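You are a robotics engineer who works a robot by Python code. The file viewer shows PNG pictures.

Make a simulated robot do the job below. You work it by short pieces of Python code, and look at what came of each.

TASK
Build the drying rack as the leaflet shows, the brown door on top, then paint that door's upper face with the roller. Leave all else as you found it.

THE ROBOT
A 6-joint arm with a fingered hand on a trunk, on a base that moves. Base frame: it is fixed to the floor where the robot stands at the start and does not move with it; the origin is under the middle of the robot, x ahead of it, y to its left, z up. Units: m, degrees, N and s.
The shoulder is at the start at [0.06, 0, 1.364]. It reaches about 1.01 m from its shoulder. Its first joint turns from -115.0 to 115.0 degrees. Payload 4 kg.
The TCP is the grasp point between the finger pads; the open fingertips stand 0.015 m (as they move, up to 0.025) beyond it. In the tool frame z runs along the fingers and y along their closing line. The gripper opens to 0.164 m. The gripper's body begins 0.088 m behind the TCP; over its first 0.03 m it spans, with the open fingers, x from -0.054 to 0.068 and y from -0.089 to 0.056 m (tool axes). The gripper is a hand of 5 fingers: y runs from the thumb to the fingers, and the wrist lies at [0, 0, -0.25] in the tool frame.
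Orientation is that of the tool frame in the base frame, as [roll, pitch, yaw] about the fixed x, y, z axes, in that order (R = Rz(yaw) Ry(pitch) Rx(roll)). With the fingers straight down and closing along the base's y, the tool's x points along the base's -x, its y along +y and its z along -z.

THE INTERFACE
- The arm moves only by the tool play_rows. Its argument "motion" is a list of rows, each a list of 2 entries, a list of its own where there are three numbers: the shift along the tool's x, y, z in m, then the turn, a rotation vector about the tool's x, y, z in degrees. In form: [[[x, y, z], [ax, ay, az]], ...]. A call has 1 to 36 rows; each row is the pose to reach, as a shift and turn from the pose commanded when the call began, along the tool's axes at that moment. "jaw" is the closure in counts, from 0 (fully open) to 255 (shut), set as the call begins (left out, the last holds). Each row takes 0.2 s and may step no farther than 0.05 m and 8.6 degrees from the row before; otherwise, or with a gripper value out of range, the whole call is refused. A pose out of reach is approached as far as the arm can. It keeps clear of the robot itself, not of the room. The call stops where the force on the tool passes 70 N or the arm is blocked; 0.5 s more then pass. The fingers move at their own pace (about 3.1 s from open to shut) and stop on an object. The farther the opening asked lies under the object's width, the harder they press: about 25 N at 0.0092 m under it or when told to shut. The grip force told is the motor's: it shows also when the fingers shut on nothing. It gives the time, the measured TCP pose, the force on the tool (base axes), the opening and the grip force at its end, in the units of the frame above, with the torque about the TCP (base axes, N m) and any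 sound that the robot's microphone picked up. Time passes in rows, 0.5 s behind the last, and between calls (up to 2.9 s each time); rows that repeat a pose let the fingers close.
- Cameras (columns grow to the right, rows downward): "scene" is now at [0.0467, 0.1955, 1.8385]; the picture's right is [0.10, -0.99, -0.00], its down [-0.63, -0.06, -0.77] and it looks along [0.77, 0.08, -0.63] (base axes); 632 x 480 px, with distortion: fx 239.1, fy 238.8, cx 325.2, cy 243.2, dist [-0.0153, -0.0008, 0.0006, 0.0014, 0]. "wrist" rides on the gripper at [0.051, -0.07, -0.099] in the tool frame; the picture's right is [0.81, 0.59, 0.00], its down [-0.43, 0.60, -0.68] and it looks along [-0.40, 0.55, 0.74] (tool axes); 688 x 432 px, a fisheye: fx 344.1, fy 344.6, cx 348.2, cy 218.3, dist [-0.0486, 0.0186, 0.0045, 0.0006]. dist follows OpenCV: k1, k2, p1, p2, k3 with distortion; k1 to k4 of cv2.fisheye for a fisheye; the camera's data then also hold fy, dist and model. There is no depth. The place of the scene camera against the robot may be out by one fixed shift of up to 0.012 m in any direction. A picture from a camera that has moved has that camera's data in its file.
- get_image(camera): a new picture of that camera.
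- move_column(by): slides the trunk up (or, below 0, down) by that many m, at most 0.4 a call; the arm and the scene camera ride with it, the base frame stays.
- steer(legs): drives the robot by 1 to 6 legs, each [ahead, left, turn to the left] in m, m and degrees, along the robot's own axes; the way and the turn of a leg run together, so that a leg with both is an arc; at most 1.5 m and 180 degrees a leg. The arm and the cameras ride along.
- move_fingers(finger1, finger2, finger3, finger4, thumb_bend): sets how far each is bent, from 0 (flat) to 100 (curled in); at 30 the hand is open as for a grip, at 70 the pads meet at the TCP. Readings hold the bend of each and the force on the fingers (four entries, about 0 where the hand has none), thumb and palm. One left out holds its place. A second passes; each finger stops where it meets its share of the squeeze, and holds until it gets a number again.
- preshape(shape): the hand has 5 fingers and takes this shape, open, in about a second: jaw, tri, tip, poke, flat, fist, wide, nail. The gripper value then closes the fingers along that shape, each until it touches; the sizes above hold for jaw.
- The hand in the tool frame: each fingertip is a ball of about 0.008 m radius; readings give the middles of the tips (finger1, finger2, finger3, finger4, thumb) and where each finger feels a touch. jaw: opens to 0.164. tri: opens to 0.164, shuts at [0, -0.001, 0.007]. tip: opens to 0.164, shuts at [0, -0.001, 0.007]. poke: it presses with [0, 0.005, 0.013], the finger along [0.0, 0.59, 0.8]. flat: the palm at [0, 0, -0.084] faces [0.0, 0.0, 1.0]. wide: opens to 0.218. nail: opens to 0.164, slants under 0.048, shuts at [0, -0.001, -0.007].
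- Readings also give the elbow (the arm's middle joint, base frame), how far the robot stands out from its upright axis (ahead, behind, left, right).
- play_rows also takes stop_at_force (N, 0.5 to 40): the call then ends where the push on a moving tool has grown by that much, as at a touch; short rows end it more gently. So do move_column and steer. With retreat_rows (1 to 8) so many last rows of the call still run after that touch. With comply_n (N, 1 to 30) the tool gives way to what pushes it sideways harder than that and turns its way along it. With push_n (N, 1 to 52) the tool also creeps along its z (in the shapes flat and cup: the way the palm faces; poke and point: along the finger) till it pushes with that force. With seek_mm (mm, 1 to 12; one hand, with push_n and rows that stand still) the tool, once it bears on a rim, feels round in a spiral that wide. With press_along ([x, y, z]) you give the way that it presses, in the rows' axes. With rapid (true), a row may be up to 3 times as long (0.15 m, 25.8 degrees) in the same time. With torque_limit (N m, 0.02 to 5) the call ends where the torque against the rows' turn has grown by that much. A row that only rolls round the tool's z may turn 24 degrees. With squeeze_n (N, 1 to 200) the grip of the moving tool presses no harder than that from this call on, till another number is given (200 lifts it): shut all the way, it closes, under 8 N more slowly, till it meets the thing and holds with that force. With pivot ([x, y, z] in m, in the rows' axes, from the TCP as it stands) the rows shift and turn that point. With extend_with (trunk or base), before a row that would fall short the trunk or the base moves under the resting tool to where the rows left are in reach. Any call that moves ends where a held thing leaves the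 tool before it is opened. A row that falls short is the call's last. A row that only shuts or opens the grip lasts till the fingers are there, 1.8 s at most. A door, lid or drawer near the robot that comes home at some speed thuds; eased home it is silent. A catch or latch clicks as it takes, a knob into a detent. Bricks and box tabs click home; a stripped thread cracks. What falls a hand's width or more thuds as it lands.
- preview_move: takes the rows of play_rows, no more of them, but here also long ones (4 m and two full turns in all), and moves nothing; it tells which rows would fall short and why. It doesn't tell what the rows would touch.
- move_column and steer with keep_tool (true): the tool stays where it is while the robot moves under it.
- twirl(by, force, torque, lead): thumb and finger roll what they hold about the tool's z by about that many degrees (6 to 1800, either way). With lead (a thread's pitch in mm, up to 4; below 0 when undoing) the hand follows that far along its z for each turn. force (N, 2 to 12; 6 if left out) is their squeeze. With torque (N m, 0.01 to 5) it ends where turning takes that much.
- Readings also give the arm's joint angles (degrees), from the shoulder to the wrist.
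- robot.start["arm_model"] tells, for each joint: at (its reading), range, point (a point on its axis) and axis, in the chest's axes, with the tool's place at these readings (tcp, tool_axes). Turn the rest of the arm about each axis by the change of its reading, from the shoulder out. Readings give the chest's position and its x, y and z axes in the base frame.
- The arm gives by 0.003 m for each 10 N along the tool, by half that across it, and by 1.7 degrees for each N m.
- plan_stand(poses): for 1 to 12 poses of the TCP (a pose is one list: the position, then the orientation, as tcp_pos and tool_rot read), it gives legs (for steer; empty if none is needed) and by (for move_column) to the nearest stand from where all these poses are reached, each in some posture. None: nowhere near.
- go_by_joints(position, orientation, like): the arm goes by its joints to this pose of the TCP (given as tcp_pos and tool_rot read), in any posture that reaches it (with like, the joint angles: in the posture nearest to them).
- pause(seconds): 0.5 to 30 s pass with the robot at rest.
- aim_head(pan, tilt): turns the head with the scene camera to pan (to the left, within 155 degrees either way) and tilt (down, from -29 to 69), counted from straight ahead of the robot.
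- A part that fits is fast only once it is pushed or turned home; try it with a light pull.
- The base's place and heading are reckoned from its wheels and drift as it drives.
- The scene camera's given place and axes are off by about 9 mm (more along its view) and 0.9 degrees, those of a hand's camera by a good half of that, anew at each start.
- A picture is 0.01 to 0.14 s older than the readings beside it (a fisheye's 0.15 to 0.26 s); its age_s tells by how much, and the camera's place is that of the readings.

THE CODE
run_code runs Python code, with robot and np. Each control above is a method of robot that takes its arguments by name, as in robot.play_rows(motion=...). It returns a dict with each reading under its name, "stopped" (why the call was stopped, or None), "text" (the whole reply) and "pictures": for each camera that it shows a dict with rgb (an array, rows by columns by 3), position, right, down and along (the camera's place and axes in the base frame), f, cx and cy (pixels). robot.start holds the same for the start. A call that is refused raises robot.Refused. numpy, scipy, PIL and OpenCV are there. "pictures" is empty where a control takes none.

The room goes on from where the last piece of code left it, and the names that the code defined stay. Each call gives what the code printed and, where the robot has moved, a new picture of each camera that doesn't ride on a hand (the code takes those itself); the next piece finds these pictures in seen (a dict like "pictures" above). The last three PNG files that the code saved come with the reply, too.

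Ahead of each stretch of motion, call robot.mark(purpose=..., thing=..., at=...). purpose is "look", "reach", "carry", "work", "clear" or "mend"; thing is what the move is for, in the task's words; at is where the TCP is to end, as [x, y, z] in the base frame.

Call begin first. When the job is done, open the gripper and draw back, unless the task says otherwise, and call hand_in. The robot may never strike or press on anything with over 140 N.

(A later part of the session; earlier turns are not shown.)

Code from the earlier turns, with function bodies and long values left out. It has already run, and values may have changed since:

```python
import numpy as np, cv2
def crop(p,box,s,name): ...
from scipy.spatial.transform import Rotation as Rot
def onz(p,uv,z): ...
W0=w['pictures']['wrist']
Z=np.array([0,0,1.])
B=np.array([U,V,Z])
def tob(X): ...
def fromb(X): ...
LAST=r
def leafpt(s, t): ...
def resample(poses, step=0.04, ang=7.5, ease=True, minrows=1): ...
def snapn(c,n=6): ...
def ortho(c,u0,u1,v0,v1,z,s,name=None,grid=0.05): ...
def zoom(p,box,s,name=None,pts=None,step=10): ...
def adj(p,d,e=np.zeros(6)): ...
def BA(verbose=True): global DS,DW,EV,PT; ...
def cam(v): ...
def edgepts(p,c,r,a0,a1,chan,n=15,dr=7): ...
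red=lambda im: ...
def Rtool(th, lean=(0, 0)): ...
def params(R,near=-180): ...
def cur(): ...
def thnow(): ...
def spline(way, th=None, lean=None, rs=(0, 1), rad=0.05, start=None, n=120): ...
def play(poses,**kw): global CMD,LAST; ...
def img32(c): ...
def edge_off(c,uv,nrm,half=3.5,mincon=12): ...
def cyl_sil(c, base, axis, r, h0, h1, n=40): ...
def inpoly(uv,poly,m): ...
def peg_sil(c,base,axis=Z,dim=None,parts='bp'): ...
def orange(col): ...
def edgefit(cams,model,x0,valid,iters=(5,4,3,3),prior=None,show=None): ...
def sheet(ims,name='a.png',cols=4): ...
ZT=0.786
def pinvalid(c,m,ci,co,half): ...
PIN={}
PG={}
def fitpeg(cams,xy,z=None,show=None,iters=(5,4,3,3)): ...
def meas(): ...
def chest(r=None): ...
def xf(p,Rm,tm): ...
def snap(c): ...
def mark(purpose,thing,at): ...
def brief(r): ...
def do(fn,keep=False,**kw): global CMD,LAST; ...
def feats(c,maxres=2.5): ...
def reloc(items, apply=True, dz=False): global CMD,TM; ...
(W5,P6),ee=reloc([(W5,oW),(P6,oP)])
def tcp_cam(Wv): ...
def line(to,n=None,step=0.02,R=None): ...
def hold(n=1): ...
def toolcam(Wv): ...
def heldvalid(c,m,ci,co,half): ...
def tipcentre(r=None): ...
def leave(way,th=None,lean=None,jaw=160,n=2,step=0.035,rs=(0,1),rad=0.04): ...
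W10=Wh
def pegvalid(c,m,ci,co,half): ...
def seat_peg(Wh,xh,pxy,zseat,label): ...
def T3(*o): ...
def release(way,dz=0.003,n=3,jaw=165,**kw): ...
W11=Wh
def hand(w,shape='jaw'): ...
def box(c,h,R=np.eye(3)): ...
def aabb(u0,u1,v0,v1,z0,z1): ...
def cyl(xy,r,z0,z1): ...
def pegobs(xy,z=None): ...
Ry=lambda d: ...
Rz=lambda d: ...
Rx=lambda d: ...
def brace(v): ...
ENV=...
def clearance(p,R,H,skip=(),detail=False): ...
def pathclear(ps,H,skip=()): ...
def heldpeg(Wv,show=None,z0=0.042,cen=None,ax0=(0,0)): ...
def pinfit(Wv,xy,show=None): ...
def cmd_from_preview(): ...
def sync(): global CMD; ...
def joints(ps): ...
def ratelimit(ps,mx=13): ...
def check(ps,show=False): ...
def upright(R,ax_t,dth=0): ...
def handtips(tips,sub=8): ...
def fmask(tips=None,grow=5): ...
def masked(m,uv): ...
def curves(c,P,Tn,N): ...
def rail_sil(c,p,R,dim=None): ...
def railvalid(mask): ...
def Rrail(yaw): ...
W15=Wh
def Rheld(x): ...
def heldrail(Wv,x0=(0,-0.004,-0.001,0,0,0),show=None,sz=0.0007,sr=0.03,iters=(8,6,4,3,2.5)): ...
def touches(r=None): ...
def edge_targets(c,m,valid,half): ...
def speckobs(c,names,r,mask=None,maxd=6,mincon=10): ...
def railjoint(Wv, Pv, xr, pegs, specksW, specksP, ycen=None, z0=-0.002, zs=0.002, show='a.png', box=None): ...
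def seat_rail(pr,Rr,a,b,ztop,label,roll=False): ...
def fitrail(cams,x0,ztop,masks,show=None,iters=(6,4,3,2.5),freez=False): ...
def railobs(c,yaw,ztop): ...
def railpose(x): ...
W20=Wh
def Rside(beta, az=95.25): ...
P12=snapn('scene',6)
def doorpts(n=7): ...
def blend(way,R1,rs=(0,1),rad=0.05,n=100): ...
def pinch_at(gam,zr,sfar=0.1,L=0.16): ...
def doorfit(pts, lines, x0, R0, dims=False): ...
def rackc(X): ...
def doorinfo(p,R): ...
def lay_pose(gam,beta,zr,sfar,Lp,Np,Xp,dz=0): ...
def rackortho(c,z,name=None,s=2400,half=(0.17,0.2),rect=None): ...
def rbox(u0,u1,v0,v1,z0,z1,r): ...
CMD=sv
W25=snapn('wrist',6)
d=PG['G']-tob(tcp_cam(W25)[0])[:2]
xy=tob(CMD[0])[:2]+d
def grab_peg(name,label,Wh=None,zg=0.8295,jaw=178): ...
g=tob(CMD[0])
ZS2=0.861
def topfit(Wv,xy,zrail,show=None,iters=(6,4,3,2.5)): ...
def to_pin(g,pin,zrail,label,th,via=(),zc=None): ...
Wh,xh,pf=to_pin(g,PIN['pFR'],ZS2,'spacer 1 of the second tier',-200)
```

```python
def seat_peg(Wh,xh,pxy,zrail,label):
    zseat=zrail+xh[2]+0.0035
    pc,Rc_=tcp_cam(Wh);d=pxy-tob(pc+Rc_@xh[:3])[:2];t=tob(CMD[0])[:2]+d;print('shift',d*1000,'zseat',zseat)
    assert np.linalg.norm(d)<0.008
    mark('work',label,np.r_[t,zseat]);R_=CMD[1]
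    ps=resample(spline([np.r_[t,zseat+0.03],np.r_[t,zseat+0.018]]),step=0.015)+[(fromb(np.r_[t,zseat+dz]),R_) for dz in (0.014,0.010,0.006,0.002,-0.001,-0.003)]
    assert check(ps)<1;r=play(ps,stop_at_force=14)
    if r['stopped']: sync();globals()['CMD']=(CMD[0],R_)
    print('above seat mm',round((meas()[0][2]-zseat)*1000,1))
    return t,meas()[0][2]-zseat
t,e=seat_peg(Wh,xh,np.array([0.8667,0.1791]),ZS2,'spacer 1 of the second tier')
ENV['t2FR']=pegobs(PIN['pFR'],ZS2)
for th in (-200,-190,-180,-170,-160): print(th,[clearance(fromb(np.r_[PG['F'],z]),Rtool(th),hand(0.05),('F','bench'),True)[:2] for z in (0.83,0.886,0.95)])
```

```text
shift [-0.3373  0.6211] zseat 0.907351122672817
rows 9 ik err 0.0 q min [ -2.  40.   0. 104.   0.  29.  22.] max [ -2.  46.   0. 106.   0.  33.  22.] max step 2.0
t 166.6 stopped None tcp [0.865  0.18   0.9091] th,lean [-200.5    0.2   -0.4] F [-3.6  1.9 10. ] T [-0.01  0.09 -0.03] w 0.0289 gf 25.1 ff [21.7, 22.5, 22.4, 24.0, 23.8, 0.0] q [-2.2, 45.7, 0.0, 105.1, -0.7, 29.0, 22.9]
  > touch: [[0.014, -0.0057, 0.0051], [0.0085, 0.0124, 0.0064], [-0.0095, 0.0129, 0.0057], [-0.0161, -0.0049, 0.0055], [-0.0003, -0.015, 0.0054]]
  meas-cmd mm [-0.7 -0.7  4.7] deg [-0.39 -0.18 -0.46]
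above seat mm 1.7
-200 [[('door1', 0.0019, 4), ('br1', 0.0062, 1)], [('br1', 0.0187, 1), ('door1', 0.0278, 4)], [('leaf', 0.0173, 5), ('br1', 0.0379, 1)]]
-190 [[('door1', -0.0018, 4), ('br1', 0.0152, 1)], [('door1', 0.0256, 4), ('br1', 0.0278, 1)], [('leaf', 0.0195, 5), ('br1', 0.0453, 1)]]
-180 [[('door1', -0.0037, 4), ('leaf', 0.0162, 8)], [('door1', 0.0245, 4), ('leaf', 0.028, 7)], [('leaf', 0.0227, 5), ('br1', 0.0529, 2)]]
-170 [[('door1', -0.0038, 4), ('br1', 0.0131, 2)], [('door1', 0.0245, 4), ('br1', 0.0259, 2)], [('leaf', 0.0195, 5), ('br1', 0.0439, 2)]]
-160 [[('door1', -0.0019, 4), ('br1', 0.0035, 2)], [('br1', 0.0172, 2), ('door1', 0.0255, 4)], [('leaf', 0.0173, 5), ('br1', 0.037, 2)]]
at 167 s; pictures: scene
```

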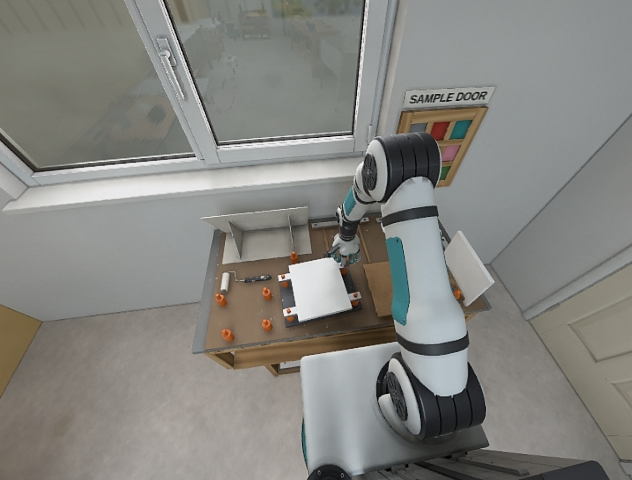

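```python
def best_grip(name,ths,leans,w=0.044,zg=0.8295,top=6,extra=(),smax=0.09):
    H=hand(w);o=[]
    for th in ths:
        for ln in leans:
            R=Rtool(th,ln);zt=tob(R[:,2]);g=np.r_[PG[name],zg-0.006]-0.006*zt
            c=min(clearance(fromb(g-s*zt),R,H,(name,'bench')+tuple(extra)) for s in np.arange(0,smax+0.001,0.015));o.append((round(float(c),4),th,ln))
    o.sort(key=lambda a:-(a[0]-0.0003*np.hypot(*a[2])));print(name,o[:top]);return o[0]
L5=[(a_,b_) for a_ in (-5,0,5) for b_ in (-5,0,5)]
best_grip('F',range(-290,-120,4),L5)
for k in 'ABCD': best_grip(k,range(-260,-120,8),[(0,0)],w=0.05,top=8)
```

```text
F [(0.0043, -202, (0, 0)), (0.0043, -130, (0, 0)), (0.0051, -274, (0, -5)), (0.0051, -202, (0, -5)), (0.0051, -130, (0, -5)), (0.0034, -274, (0, 0))]
A [(0.0185, -260, (0, 0)), (0.0185, -188, (0, 0)), (0.0154, -252, (0, 0)), (0.0154, -180, (0, 0)), (0.0112, -196, (0, 0)), (0.0112, -124, (0, 0)), (0.0081, -244, (0, 0)), (0.0081, -172, (0, 0))]
B [(0.0031, -252, (0, 0)), (0.0031, -180, (0, 0)), (0.001, -260, (0, 0)), (0.001, -244, (0, 0)), (0.001, -188, (0, 0)), (0.001, -172, (0, 0)), (-0.0005, -236, (0, 0)), (-0.0005, -196, (0, 0))]
C [(0.0739, -260, (0, 0)), (0.0739, -188, (0, 0)), (0.0719, -196, (0, 0)), (0.0719, -124, (0, 0)), (0.0716, -252, (0, 0)), (0.0716, -180, (0, 0)), (0.0715, -204, (0, 0)), (0.0715, -132, (0, 0))]
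D [(0.0019, -252, (0, 0)), (0.0019, -180, (0, 0)), (-0.0001, -260, (0, 0)), (-0.0001, -244, (0, 0)), (-0.0001, -188, (0, 0)), (-0.0001, -172, (0, 0)), (-0.0015, -236, (0, 0)), (-0.0015, -196, (0, 0))]
at 167 s; pictures: none, as the robot has not moved
```

```python
def next_peg(t,zrail,name,th,label,via=(),jaw=172,w=0.056):
    zc=zrail+0.112
    mark('reach',label,np.r_[PG[name],0.83])
    p,R=cur()
    ps=[(p+[0,0,0.003],R)]*3+resample(spline([np.r_[t,zc]]+[np.r_[v,zc] for v in via]+[np.r_[PG[name],zc],np.r_[PG[name],0.887]],th=th,lean=(0,0),rad=0.045,rs=(0.2,0.75)),step=0.04)
    ps=ratelimit(ps);assert check(ps)<1;assert pathclear(ps[4:],hand(w))>0.003
    play(ps,jaw=jaw)
    Wh=snapn('wrist',3);print(fitpeg([cam(Wh)],PG[name],iters=(8,6,4,3)),tob(tcp_cam(Wh)[0]));return Wh
CMD=(CMD[0],Rot.from_rotvec(np.radians(fromb([-0.25,0.0,-0.2]))).as_matrix()@CMD[1])
Wh=next_peg(t,ZS2,'F',-202,'spacer 2 of the second tier',jaw=178,w=0.05)
zoom(Wh,(0,0,688,432),1.6,'a.png',None,40);
```

```text
rows 14 ik err 0.0 q min [-20.  40.   0.  71.  -0.  29.  22.] max [ -2.  64.   0. 106.   0.  49.  42.] max step 6.0
clearance 0 [('t2FR', 0.0171, 3), ('door1', 0.0677, 0), ('onpFR', 0.071, 3), ('railF1', 0.0827, 0)]
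t 169.8 stopped None tcp [0.9618 0.3888 0.8876] th,lean [-201.9    0.1   -0. ] F [-0.5 -0.1  0.4] T [ 0.02 -0.    0.02] w 0.0485 gf 0.0 ff [0.0, 0.0, 0.0, 0.0, 0.0, 0.1] q [-20.6, 63.3, 0.0, 71.8, -0.2, 44.7, 42.1]
  meas-cmd mm [-0.5  0.3  0.6] deg [-0.04 -0.09  0.14]
(array([0.9632, 0.3899]), np.int64(60), np.float64(0.31)) [0.9618 0.3881 0.8857]
at 170 s; pictures: scene, a.png
```

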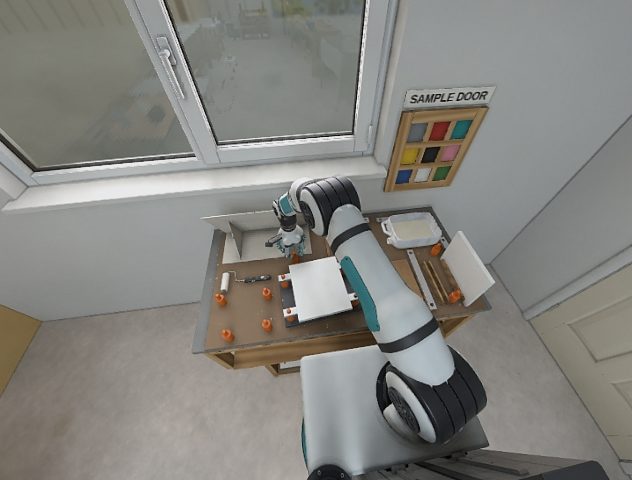

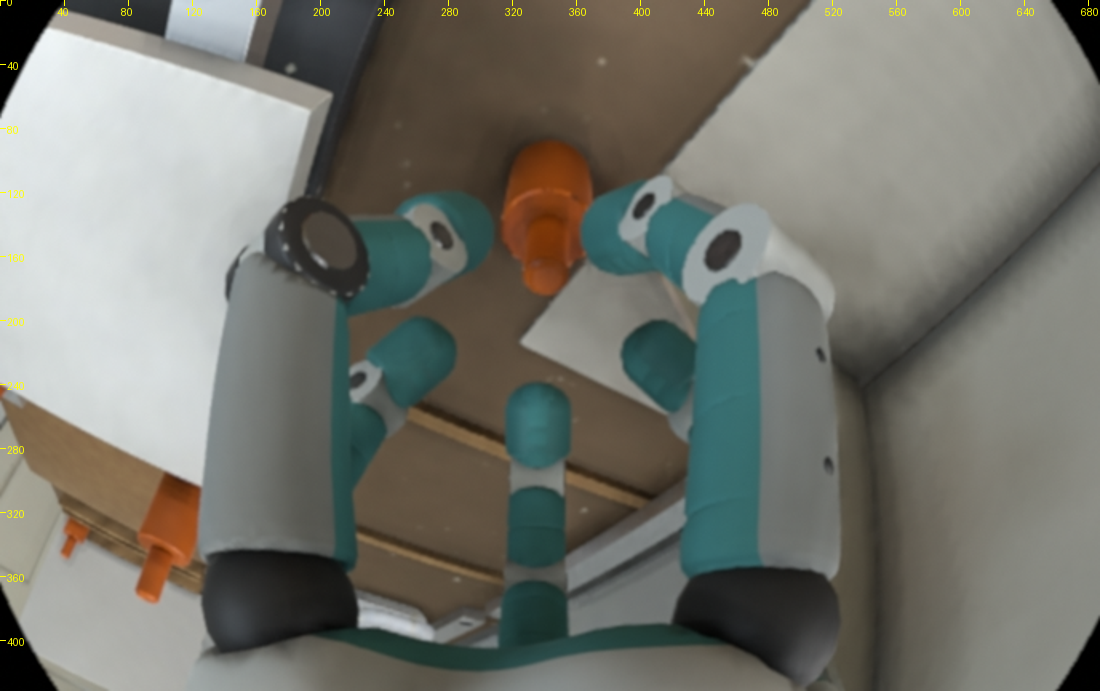

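```python
def topfit(Wv,xy,zrail,show=None,iters=(6,4,3,2.5)):
    def valid(c,m,ci,co,h): return (orange(ci)>0.09)&(orange(co)<0.06)&~((co[:,1]-co[:,0])>12)
    def model(c,x):
        a_=cyl_sil(c,fromb([x[0],x[1],zrail]),Z,0.0072,0,0.0135);b_=cyl_sil(c,fromb([x[0],x[1],zrail]),Z,0.0064,0,0.0135);k=(a_[2]==0)[:,None]
        return np.where(k,a_[0],b_[0]),np.where(k,a_[1],b_[1]),a_[2]
    return edgefit([cam(Wv)],model,np.r_[xy],valid,iters=iters,show=show)
g=grab_peg('F','spacer 2 of the second tier',Wh,jaw=186)
Wh,xh,pf=to_pin(g,PIN['pNR'],ZS2,'spacer 2 of the second tier',-190)
```

```text
peg [0.9632 0.3899] 60 0.31
code20:8: RuntimeWarning: invalid value encountered in arccos
  Rb=B@R;z=Rb[:,2];ang=np.arccos(-z[2]);d=z[:2]/max(1e-9,np.linalg.norm(z[:2]));lean=np.degrees(ang)*d
numpy/linalg/_linalg.py:2431: RuntimeWarning: invalid value encountered in det
  r = _umath_linalg.det(a, signature=signature)
Traceback (most recent call last):
  File "code88", line 8, in <module>
    g=grab_peg('F','spacer 2 of the second tier',Wh,jaw=186)
  File "code84", line 8, in grab_peg
    ps=resample(spline([np.r_[g[:2],zg+0.035],g]),step=0.018);assert check(ps)<1
  File "code13", line 9, in resample
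    P=np.array([p for p,R in poses]);Rs=Rot.from_matrix([R for p,R in poses])
                                        ~~~~~~~~~~~~~~~^^^^^^^^^^^^^^^^^^^^^^
numpy.linalg.LinAlgError: SVD did not converge
at 170 s; pictures: none, as the robot has not moved
```

```python
def params(R,near=-180):
    Rb=B@R;z=Rb[:,2];ang=np.arctan2(np.linalg.norm(z[:2]),-z[2]);d=z[:2]/max(1e-9,np.linalg.norm(z[:2]));lean=np.degrees(ang)*d
    l=np.radians(lean);R0=Rot.from_rotvec([l[1],-l[0],0]).as_matrix().T@Rb;th=np.degrees(np.arctan2(-R0[1,1],-R0[0,1]))
    th=th+360*np.round((near-th)/360);return th,lean
g=grab_peg('F','spacer 2 of the second tier',Wh,jaw=186)
Wh,xh,pf=to_pin(g,PIN['pNR'],ZS2,'spacer 2 of the second tier',-190)
```

```text
peg [0.9632 0.3899] 60 0.31
rows 5 ik err 0.0 q min [-21.  64.   0.  66.   0.  43.  42.] max [-20.  71.   0.  71.   0.  45.  42.] max step 2.0
t 171.2 stopped None tcp [0.9636 0.3912 0.8311] th,lean [-201.9    0.1   -0. ] F [ 0.1  0.5 -0.3] T [-0.02  0.02  0.02] w 0.044 gf 0.1 ff [0.0, 0.0, 0.0, 0.1, 0.1, 0.0] q [-20.6, 70.7, 0.0, 66.9, -0.2, 42.3, 42.2]
  meas-cmd mm [0.6 0.6 1.6] deg [-0.04 -0.09  0.14]
t 172.7 stopped None tcp [0.9632 0.3912 0.8306] th,lean [-201.9    0.1   -0. ] F [ 0.5 -0.2  0.2] T [0.02 0.04 0.03] w 0.0272 gf 24.9 ff [22.8, 22.8, 23.1, 22.4, 23.2, 0.0] q [-20.7, 70.7, 0.0, 67.0, -0.2, 42.2, 42.2]
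  > mean force: [-0.1, -0.05, 0.07]
  > touch: [[0.0149, -0.004, 0.0055], [0.0091, 0.0128, 0.006], [-0.0089, 0.0129, 0.0061], [-0.0147, -0.005, 0.0063], [0.0, -0.0146, 0.0055]]
  meas-cmd mm [0.2 0.6 1.1] deg [-0.04 -0.09  0.14]
rows 13 ik err 0.0 q min [-21.  26.   0.  66.   0.  19.   9.] max [ -0.  71.   0. 134.   0.  48.  42.] max step 9.0
clearance 0 [('leaf', 0.0214, 5), ('br1', 0.0358, 1), ('door1', 0.0592, 9), ('railF1', 0.0932, 4)]
t 175.7 stopped None tcp [0.716  0.1652 0.9524] th,lean [-189.8    0.     0.1] F [-0.2  0.1 -1. ] T [-0.01 -0.    0.  ] w 0.0272 gf 24.9 ff [23.2, 23.1, 23.2, 22.0, 22.2, 0.0] q [-0.2, 26.7, 0.0, 134.4, 0.3, 18.8, 9.3]
  > touch: [[0.0148, -0.0041, 0.0065], [0.0096, 0.0134, 0.006], [-0.0084, 0.0134, 0.0061], [-0.0154, -0.0049, 0.0057], [-0.0005, -0.015, 0.0053]]
  meas-cmd mm [-0.6  0.4  0.4] deg [ 0.1  -0.02  0.24]
held base [-0.6552  1.2384 42.1649] tilt deg [ 0.7291 -0.2752] centre at tips [-0.195   1.0646] by tips [-0.4674  0.8734] dr 0.72 45 0.26
(array([0.7169, 0.1653]), np.int64(54), np.float64(0.3534205572989106)) [0.7173 0.1641 0.9517]
at 176 s; pictures: scene, a.png
```

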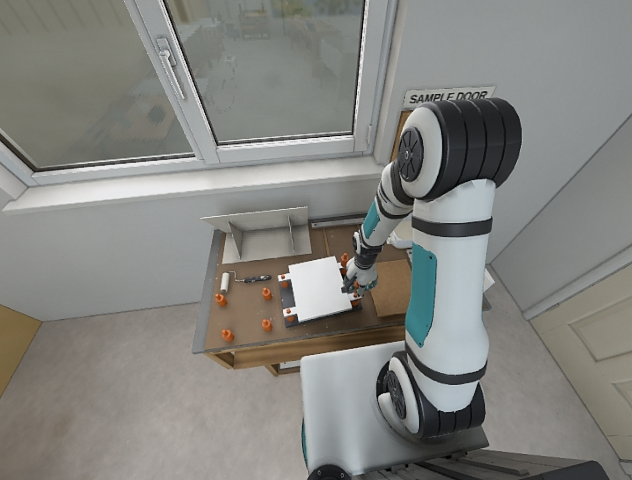

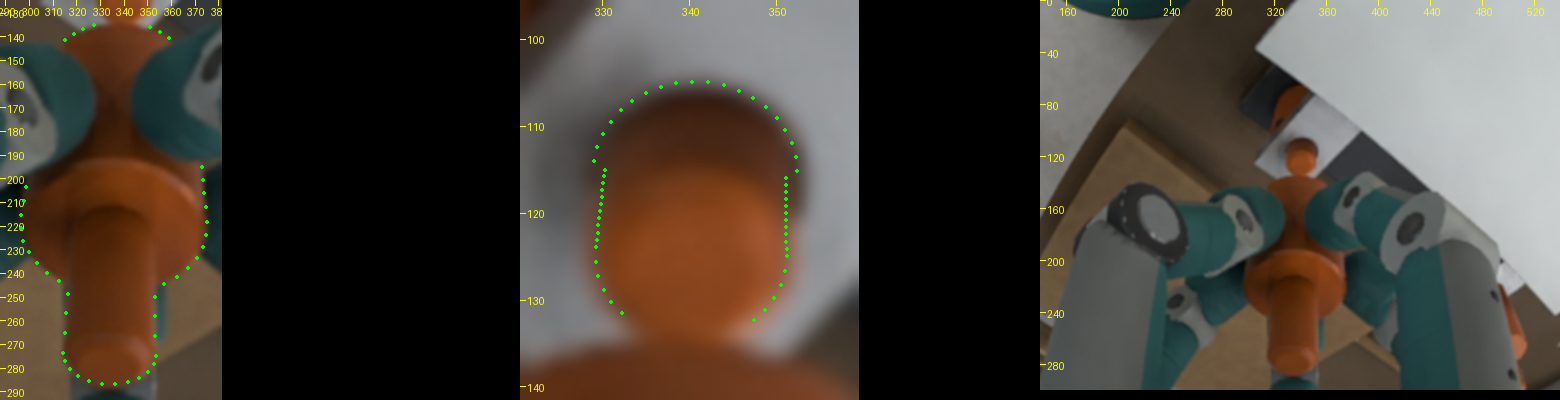

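```python
t,e=seat_peg(Wh,xh,pf[0],ZS2,'spacer 2 of the second tier');assert abs(e)<0.004
ENV['t2NR']=pegobs(PIN['pNR'],ZS2)
print('cover near end',T3(('W4',(629,22.5)),('W3',(338.5,288)),('P3',(259,285))))
print('cover far end',tob(onz(cam('W3'),[(309,264.5)],0.801)),tob(onz(cam('P3'),[(259.3,269)],0.801)))
print('handle butt',T3(('W4',(497,118)),('W3',(401,215)),('W5',(636,52))))
print('handle neck',tob(onz(cam('W3'),[(354,250.5)],0.797)),tob(onz(cam('P3'),[(277,275.3)],0.797)))
sheet([ortho(cam('W3'),0.82,1.0,0.47,0.75,0.798,4000,grid=0.02),ortho(cam(P12),0.82,1.0,0.47,0.75,0.798,4000,grid=0.02)],cols=1)
```

```text
shift [-1.5141  2.0504] zseat 0.9066648802190275
rows 10 ik err 0.0 q min [ -0.  27.   0. 132.   0.  12.  10.] max [ -0.  36.   0. 134.   0.  19.  10.] max step 2.0
t 178.3 stopped None tcp [0.7145 0.1659 0.9073] th,lean [-189.9    0.3   -0.1] F [0.1 1.7 9.9] T [ 0.02 -0.   -0.01] w 0.0271 gf 24.7 ff [24.1, 24.8, 24.4, 22.9, 22.1, 0.1] q [-0.5, 34.7, 0.0, 132.6, 0.2, 12.4, 9.6]
  > touch: [[0.0147, -0.0039, 0.0054], [0.0106, 0.0136, 0.0059], [-0.0088, 0.0148, 0.0055], [-0.0143, -0.0049, 0.006], [-0.0001, -0.0151, 0.0062]]
  meas-cmd mm [-0.5 -1.   3.6] deg [-0.05 -0.3   0.14]
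above seat mm 0.6
cover near end (array([0.8524, 0.6982, 0.7981]), [(-2.3, -1.1), (-0.5, 0.8), (-0.1, -0.4)])
cover far end [[0.9308 0.6927 0.801 ]] [[0.9377 0.6971 0.801 ]]
handle butt (array([0.8917, 0.5037, 0.7944]), [(-0.3, 1.0), (-0.2, -0.2), (0.3, -1.6)])
handle neck [[0.8952 0.611  0.797 ]] [[0.8909 0.6125 0.797 ]]
at 178 s; pictures: scene, a.png
```

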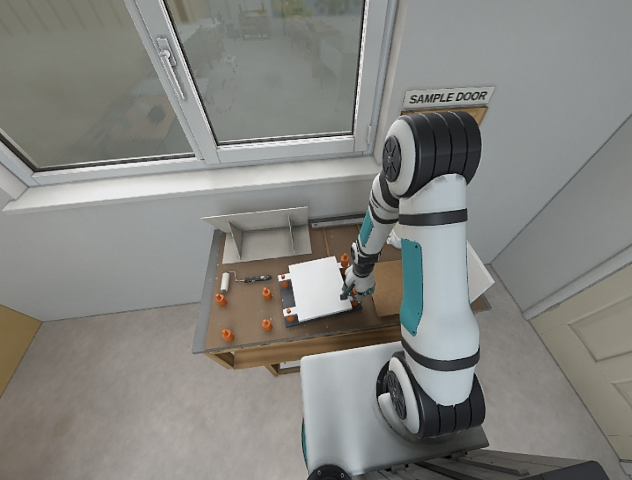

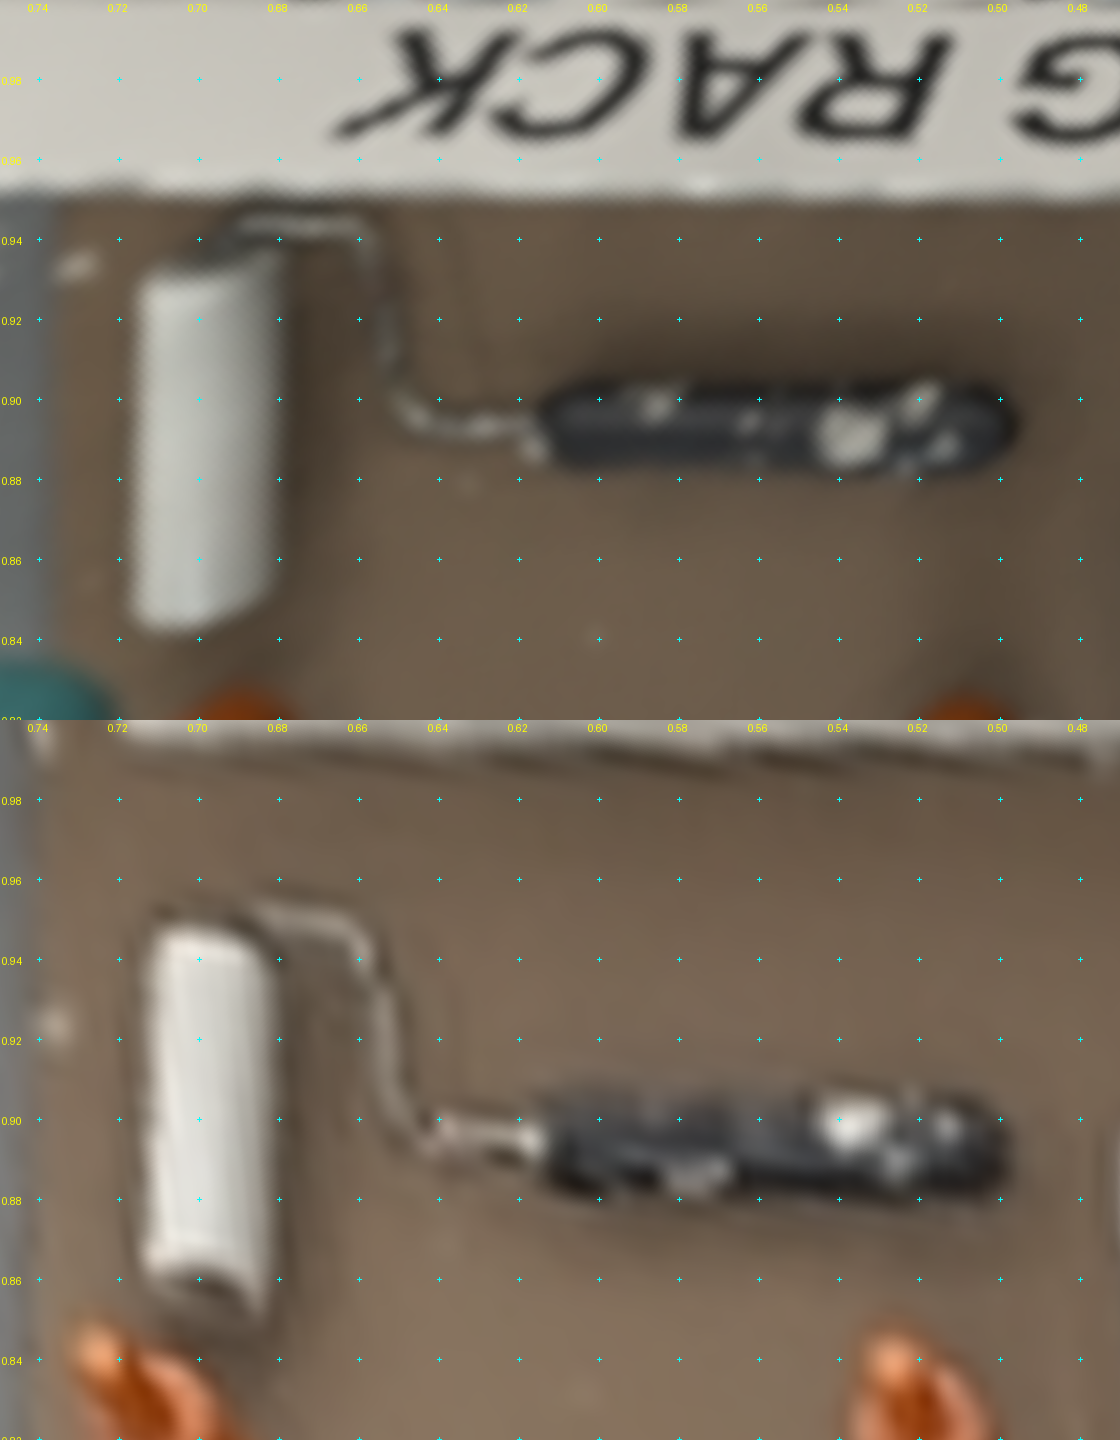

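```python
ENV['roller']=aabb(0.85,0.95,0.68,0.714,ZT,0.818);ENV['handle']=aabb(0.881,0.905,0.494,0.66,ZT,0.809)
b=best_grip('B',range(-230,-140,4),[(0,0)],w=0.048)
Wh=next_peg(t,ZS2,'B',b[1],'spacer 3 of the second tier',jaw=174,w=0.053)
g=grab_peg('B','spacer 3 of the second tier',Wh,jaw=182)
Wh,xh,pf=to_pin(g,PIN['pFL'],ZS2,'spacer 3 of the second tier',b[1])
```

```text
B [(0.0165, -170, (0, 0)), (0.0163, -166, (0, 0)), (0.0128, -174, (0, 0)), (0.0124, -162, (0, 0)), (0.0095, -178, (0, 0)), (0.0086, -230, (0, 0))]
rows 17 ik err 0.0 q min [-38.  25.   0.  92.   0.  13.  10.] max [ -0.  54.   0. 134.   0.  39.  27.] max step 6.0
clearance 0 [('t2NR', 0.0179, 3), ('door1', 0.0692, 0), ('onpNR', 0.0721, 3), ('railN1', 0.0842, 0)]
t 182.1 stopped None tcp [0.8019 0.5119 0.8868] th,lean [-170.2   -0.1    0.1] F [-0.4  0.7 -0.2] T [-0.03  0.01  0.01] w 0.0526 gf 0.1 ff [0.0, 0.0, 0.0, 0.1, 0.0, 0.0] q [-37.9, 53.6, 0.0, 92.4, 0.3, 33.9, 27.5]
  meas-cmd mm [-0.9 -0.4 -0.2] deg [ 0.08  0.12 -0.16]
(array([0.8037, 0.5151]), np.int64(58), np.float64(0.22)) [0.8027 0.5123 0.8857]
peg [0.8037 0.5151] 58 0.22
rows 5 ik err 0.0 q min [-38.  54.   0.  88.   0.  31.  27.] max [-38.  61.   0.  92.   0.  34.  27.] max step 2.0
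t 183.6 stopped None tcp [0.8034 0.5157 0.8291] th,lean [-170.2   -0.1    0.2] F [ 0.1 -0.9  0.1] T [-0.03 -0.04  0.03] w 0.047 gf 0.0 ff [0.1, 0.0, 0.1, 0.0, 0.0, 0.0] q [-38.1, 61.3, 0.0, 88.1, 0.3, 30.5, 27.6]
  meas-cmd mm [ 0.4  0.7 -0.4] deg [ 0.18  0.13 -0.16]
t 184.9 stopped None tcp [0.8033 0.5159 0.829 ] th,lean [-170.2   -0.1    0.2] F [-0.1  0.1  0.5] T [0.02 0.01 0.02] w 0.0267 gf 25.3 ff [16.4, 18.5, 16.6, 17.5, 17.9, 0.0] q [-38.1, 61.3, 0.0, 88.1, 0.3, 30.5, 27.6]
  > mean force: [0.01, -0.11, 0.18]
  > touch: [[0.0162, -0.0049, 0.0053], [0.01, 0.014, 0.0071], [-0.009, 0.0135, 0.0057], [-0.0149, -0.004, 0.0064], [0.0004, -0.0158, 0.006]]
  meas-cmd mm [ 0.3  0.9 -0.5] deg [ 0.18  0.13 -0.16]
rows 7 ik err 0.0 q min [-38.  44.   0.  88.   0.  31.  19.] max [-29.  61.   0.  97.   0.  40.  27.] max step 5.0
clearance 4 [('onpFL', 0.0343, 9), ('door1', 0.0413, 9), ('railF1', 0.0483, 9), ('handle', 0.1192, 9)]
t 186.7 stopped None tcp [0.8414 0.4368 0.952 ] th,lean [-170.1   -0.2    0.2] F [-0.8  0.1 -1.2] T [ 0.01 -0.02  0.01] w 0.0267 gf 25.3 ff [21.3, 24.3, 21.5, 22.8, 23.5, 0.1] q [-29.3, 44.7, 0.0, 97.2, 0.3, 38.1, 18.7]
  > touch: [[0.0164, -0.0049, 0.006], [0.0102, 0.0129, 0.007], [-0.0089, 0.0133, 0.0063], [-0.0156, -0.0043, 0.0064], [-0.0003, -0.0155, 0.0053]]
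  meas-cmd mm [-0.9 -0.2  0. ] deg [ 0.16  0.23 -0.06]
held base [ 0.5477  0.6643 41.8767] tilt deg [0.062  0.3813] centre at tips [0.5865 0.9031] by tips [ 0.7662 -0.1325] dr 0.48 42 0.22
(array([0.8436, 0.437 ]), np.int64(49), np.float64(0.2561258548107426)) [0.8421 0.4347 0.9513]
at 187 s; pictures: scene, a.png
```

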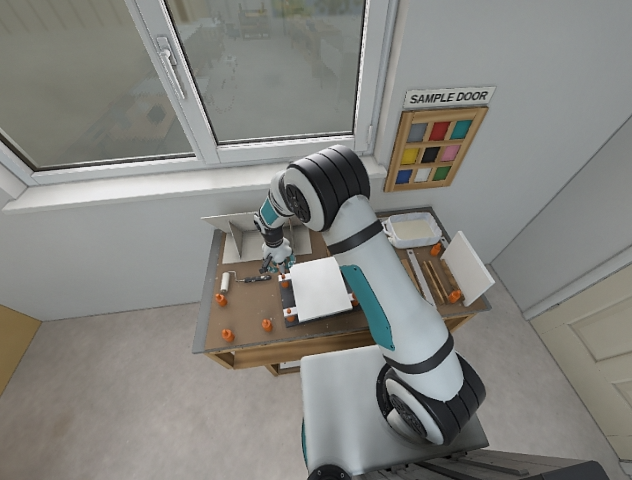

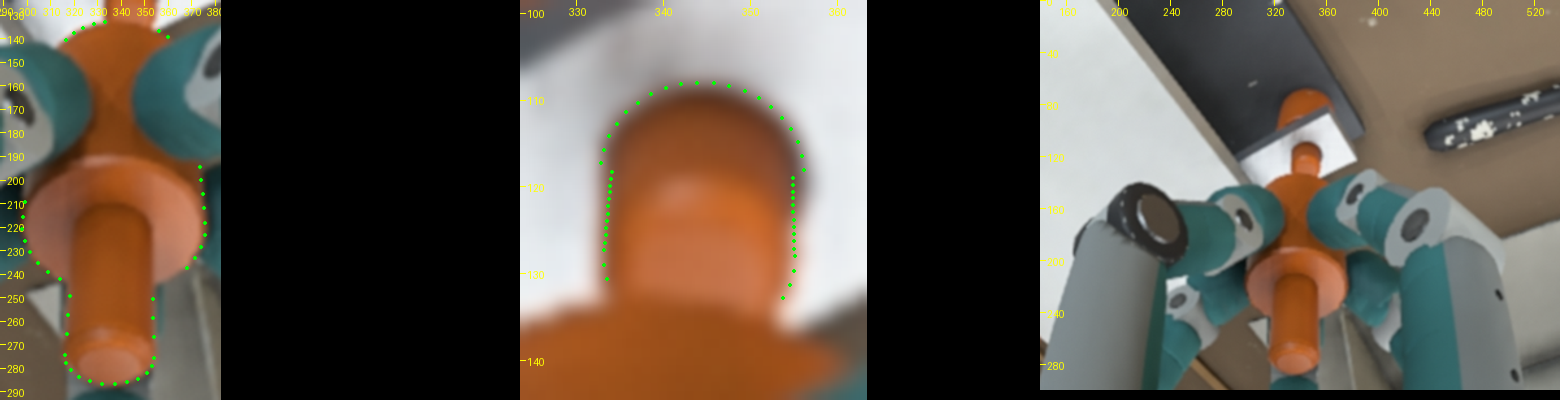

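```python
t,e=seat_peg(Wh,xh,pf[0],ZS2,'spacer 3 of the second tier');assert abs(e)<0.004
ENV['t2FL']=pegobs(PIN['pFL'],ZS2)
b=best_grip('A',range(-210,-150,4),[(0,0)],w=0.048)
Wh=next_peg(t,ZS2,'A',b[1],'spacer 4 of the second tier',jaw=174,w=0.053)
g=grab_peg('A','spacer 4 of the second tier',Wh,jaw=182)
Wh,xh,pf=to_pin(g,PIN['pNL'],ZS2,'spacer 4 of the second tier',b[1])
```

```text
shift [1.1853 1.6061] zseat 0.9063766983677591
rows 10 ik err 0.0 q min [-29.  45.   0.  94.   0.  34.  19.] max [-29.  51.   0.  97.   0.  38.  19.] max step 1.0
t 189.3 stopped None tcp [0.8427 0.4388 0.9069] th,lean [-170.2   -0.1    0.2] F [-2.3  0.7  5.6] T [ 0.04 -0.01 -0.03] w 0.0265 gf 24.6 ff [22.5, 25.1, 22.7, 23.3, 25.7, 0.0] q [-29.4, 50.6, 0.0, 94.8, 0.3, 34.5, 18.9]
  > touch: [[0.0158, -0.0047, 0.0053], [0.0102, 0.0131, 0.0066], [-0.0095, 0.0127, 0.0066], [-0.0147, -0.0039, 0.0066], [0.0003, -0.0157, 0.0063]]
  meas-cmd mm [-0.8  0.2  3.5] deg [ 0.18  0.13 -0.16]
above seat mm 0.5
A [(0.0205, -186, (0, 0)), (0.0175, -182, (0, 0)), (0.0167, -190, (0, 0)), (0.0136, -178, (0, 0)), (0.0131, -194, (0, 0)), (0.0099, -198, (0, 0))]
rows 13 ik err 0.0 q min [-48.  35.   0.  94.   0.  23.  19.] max [-29.  51.   0. 114.   0.  38.  53.] max step 8.0
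clearance 0 [('t2FL', 0.0181, 2), ('door1', 0.0662, 3), ('onpFL', 0.07, 2), ('railF1', 0.0812, 3)]
t 192.3 stopped None tcp [0.6736 0.5136 0.8863] th,lean [-185.9   -0.    -0.1] F [-0.5  1.2  0.3] T [ 0.01 -0.04  0.01] w 0.0524 gf 0.0 ff [0.1, 0.0, 0.1, 0.1, 0.0, 0.1] q [-47.7, 45.2, 0.0, 112.1, 0.0, 22.5, 53.2]
  meas-cmd mm [-0.3 -0.1 -0.7] deg [-0.1   0.01  0.14]
(array([0.6721, 0.5163]), np.int64(60), np.float64(0.21)) [0.673  0.5127 0.8843]
peg [0.6721 0.5163] 60 0.21
rows 5 ik err 0.0 q min [-48.  45.   0. 108.   0.  18.  53.] max [-48.  54.   0. 112.   0.  23.  53.] max step 2.0
t 193.8 stopped None tcp [0.6709 0.5171 0.83  ] th,lean [-185.9   -0.    -0.1] F [-0.1  0.6  0.1] T [ 0.01 -0.01  0.03] w 0.047 gf 0.0 ff [0.1, 0.0, 0.0, 0.0, 0.1, 0.0] q [-48.2, 53.7, 0.0, 108.0, 0.1, 18.2, 53.6]
  meas-cmd mm [-1.3 -0.1  0.5] deg [-0.1   0.01  0.14]
t 195.1 stopped None tcp [0.6709 0.517  0.83  ] th,lean [-185.9   -0.    -0.1] F [ 0.8 -0.1 -0.4] T [0.01 0.   0.03] w 0.0259 gf 24.4 ff [12.9, 12.9, 13.6, 11.6, 13.9, 0.1] q [-48.2, 53.6, 0.0, 108.0, 0.1, 18.2, 53.5]
  > mean force: [-0.03, -0.05, 0.23]
  > touch: [[0.0133, -0.0052, 0.0059], [0.009, 0.0124, 0.006], [-0.0105, 0.0126, 0.0058], [-0.0166, -0.0038, 0.0057], [0.0008, -0.016, 0.0062]]
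  meas-cmd mm [-1.4 -0.3  0.5] deg [-0.1   0.01  0.14]
rows 7 ik err 0.0 q min [-48.  31.   0. 108.   0.  18.  43.] max [-37.  54.   0. 123.   0.  29.  53.] max step 6.0
clearance 4 [('onpNL', 0.0343, 9), ('door1', 0.0419, 9), ('railN1', 0.0483, 9), ('t2FL', 0.1004, 1)]
t 197.0 stopped None tcp [0.6903 0.4234 0.9522] th,lean [-185.9   -0.     0. ] F [ 0.6  0.1 -0.5] T [-0.01  0.01  0.  ] w 0.0262 gf 24.8 ff [21.9, 22.8, 24.0, 21.3, 24.0, 0.0] q [-37.6, 31.7, 0.0, 123.5, 0.2, 24.6, 42.8]
  > touch: [[0.0139, -0.0053, 0.0055], [0.0088, 0.0131, 0.0063], [-0.0092, 0.0145, 0.0055], [-0.0165, -0.0044, 0.0058], [-0.0002, -0.0146, 0.006]]
  meas-cmd mm [-2.7 -1.1  0.2] deg [0.   0.   0.14]
held base [-1.5488  2.1931 42.0163] tilt deg [ 0.9454 -0.3511] centre at tips [-0.9544  1.9724] by tips [-1.2315  1.2396] dr 0.73 45 0.24
(array([0.6932, 0.4252]), np.int64(54), np.float64(0.44296221484947784)) [0.6922 0.424  0.9518]
at 197 s; pictures: scene, a.png
```

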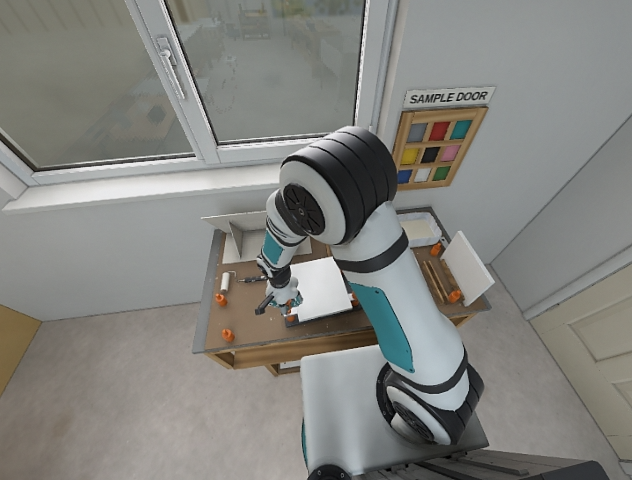

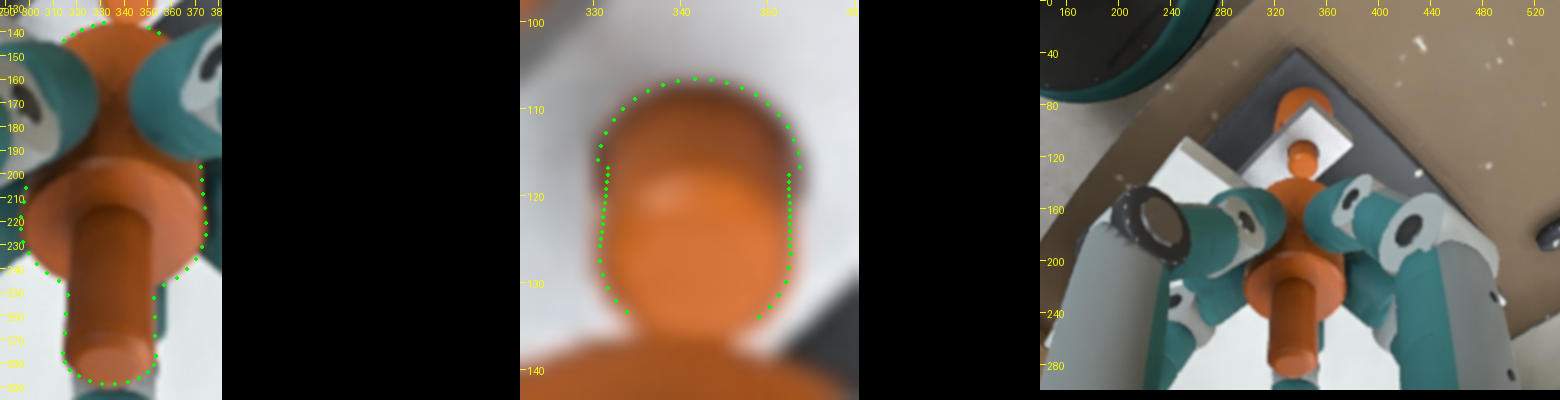

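```python
t,e=seat_peg(Wh,xh,pf[0],ZS2,'spacer 4 of the second tier');assert abs(e)<0.004
ENV['t2NL']=pegobs(PIN['pNL'],ZS2)
def bright(c,g=1.8):
    d=dict(c);d['rgb']=np.clip(255*(img32(c)/255*g)**0.8,0,255).astype(np.uint8);return d
sheet([zoom(bright(W15),(0,20,200,320),2.2,None,None,40),zoom(bright(W5),(0,60,240,320),2.2,None,None,40),zoom(bright(W20),(10,150,320,360),1.8,None,None,40),zoom(bright(W0),(150,120,320,300),3,None,None,40),zoom(bright(W11),(0,0,170,200),3,None,None,40),zoom(bright(W10),(0,0,170,200),3,None,None,40)],cols=3)
```

```text
shift [-1.034   2.8306] zseat 0.9065163465739652
rows 10 ik err 0.0 q min [-38.  32.   0. 121.   0.  20.  43.] max [-37.  40.   0. 123.   0.  25.  43.] max step 2.0
t 199.5 stopped None tcp [0.6917 0.4272 0.9063] th,lean [-185.9    0.1   -0. ] F [-0.4 -0.9  6.4] T [-0.01 -0.07  0.  ] w 0.0262 gf 25.0 ff [22.1, 22.6, 25.1, 22.8, 24.3, 0.0] q [-38.0, 39.0, 0.0, 121.3, 0.1, 19.6, 43.4]
  > touch: [[0.0142, -0.0055, 0.0062], [0.0093, 0.0132, 0.0067], [-0.011, 0.0135, 0.0057], [-0.0161, -0.0041, 0.0068], [0.0004, -0.0151, 0.0057]]
  meas-cmd mm [-0.2 -0.1  2.8] deg [-0.01 -0.1   0.14]
above seat mm -0.2
at 200 s; pictures: scene, a.png
```

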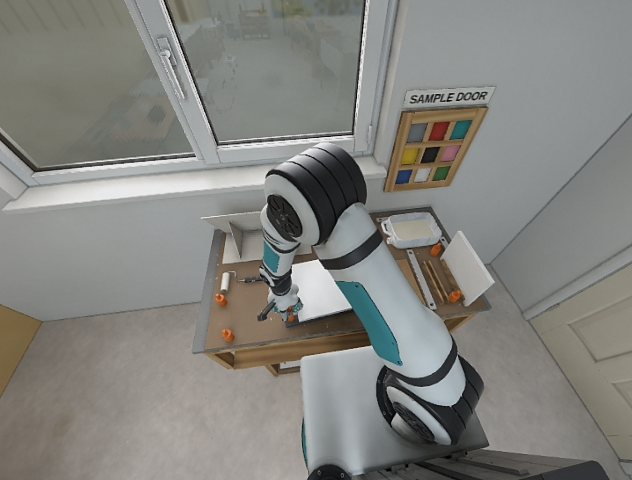

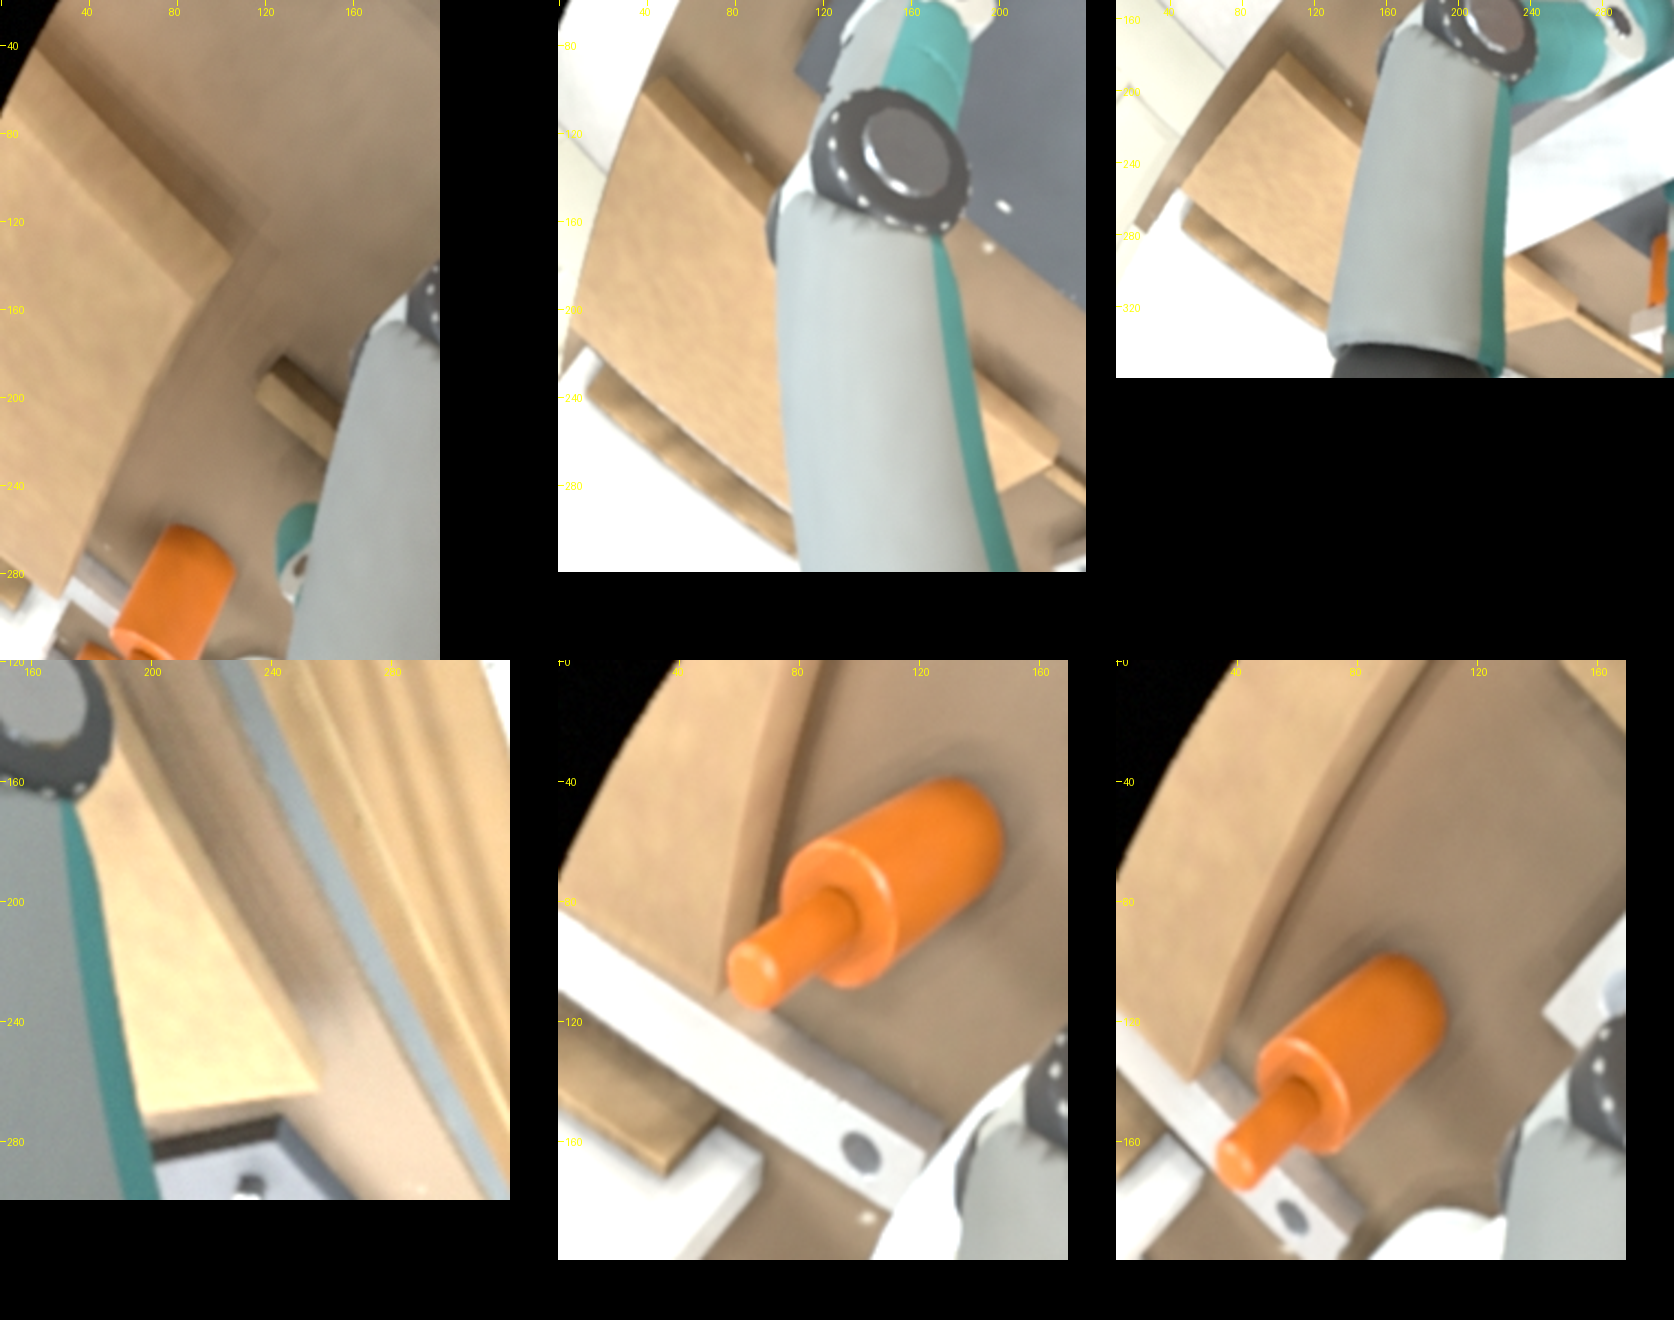

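```python
mark('reach','rail 1 of the second tier',(1.158,0.138,0.817))
p,R=cur()
ps=[(p+[0,0,0.003],R)]*3+resample(spline([np.r_[t,0.98],(1.02,0.138,0.98)],th=-180.7,lean=(9,0),rad=0.045,rs=(0.2,0.9)),step=0.04)
ps=ratelimit(ps);assert check(ps)<1;assert pathclear(ps[4:],hand(0.055))>0.005
print(clearance(ps[-1][0]-[0,0,0.08],ps[-1][1],hand(0.164,'tri'),(),True))
play(ps,jaw=170)
do(robot.preshape,keep=True,shape='tri')
Rk=CMD[1];do(robot.move_column,by=-0.08);sync();CMD=(CMD[0],Rk);print(tob(chest()[0]),tob(CMD[0]))
Wh=snapn('wrist',3);W26=Wh;SH=[None];print(fitrail([cam(Wh)],(1.159,0.138,-0.7),0.8065,[fmask(grow=8)],SH),tob(tcp_cam(Wh)[0]))
zoom(bright(Wh,1.4),(150,130,600,400),3,'a.png',rail_sil(cam(Wh),fromb([1.159,0.138,0.8065]),Rrail(-0.7))[0],20)
P14=snapn('scene',6);crop(P14,(180,180,520,370),4,'b.png')
```

```text
rows 17 ik err 0.0 q min [-38.  29.   0.  80.  -2.  20.  -3.] max [  2.  51.   0. 123.   1.  40.  43.] max step 6.0
clearance 0 [('t2NL', 0.025, 4), ('door1', 0.0723, 3), ('onpNL', 0.0769, 4), ('railN1', 0.0873, 3)]
[('railF1', 0.0487, 4), ('t2FR', 0.0533, 4), ('onpFR', 0.0611, 4), ('door1', 0.069, 4)]
t 203.5 stopped None tcp [1.0205 0.1364 0.982 ] th,lean [-180.6    9.     0. ] F [-0.3  0.2  0.2] T [ 0.01 -0.01 -0.02] w 0.0563 gf 0.1 ff [0.1, 0.0, 0.0, 0.0, 0.0, 0.1] q [2.3, 50.7, 0.0, 80.7, 0.8, 39.6, -2.7]
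  meas-cmd mm [ 0.5 -1.6  2. ] deg [-0.01 -0.    0.13]
t 204.4 stopped None tcp [1.0206 0.1366 0.982 ] th,lean [-180.6    9.     0. ] F [-0.3  0.5  0.4] T [-0.04  0.01 -0.03] w 0.1569 gf 0.1 ff [0.1, 0.0, 0.1, 0.0, 0.0, 0.0] q [2.3, 50.6, 0.0, 80.8, 0.8, 39.6, -2.6]
t 206.0 stopped None tcp [1.0185 0.1373 0.9025] th,lean [-180.6    9.1    0. ] F [ 0.3  0.  -1.3] T [-0.01 -0.01 -0.01] w 0.1638 gf 0.1 ff [0.1, 0.1, 0.0, 0.0, 0.0, 0.1] q [2.2, 50.6, 0.0, 80.9, 0.7, 39.4, -2.6]
sync [ 0.9  0.2 -1.2]
[0.2954 0.1664 1.1965] [1.0195 0.1375 0.9013]
(array([ 1.1606,  0.1367, -0.4274,  0.8065]), 108, np.float64(0.09)) [1.0203 0.1372 0.901 ]
at 206 s; pictures: scene, a.png, b.png
```

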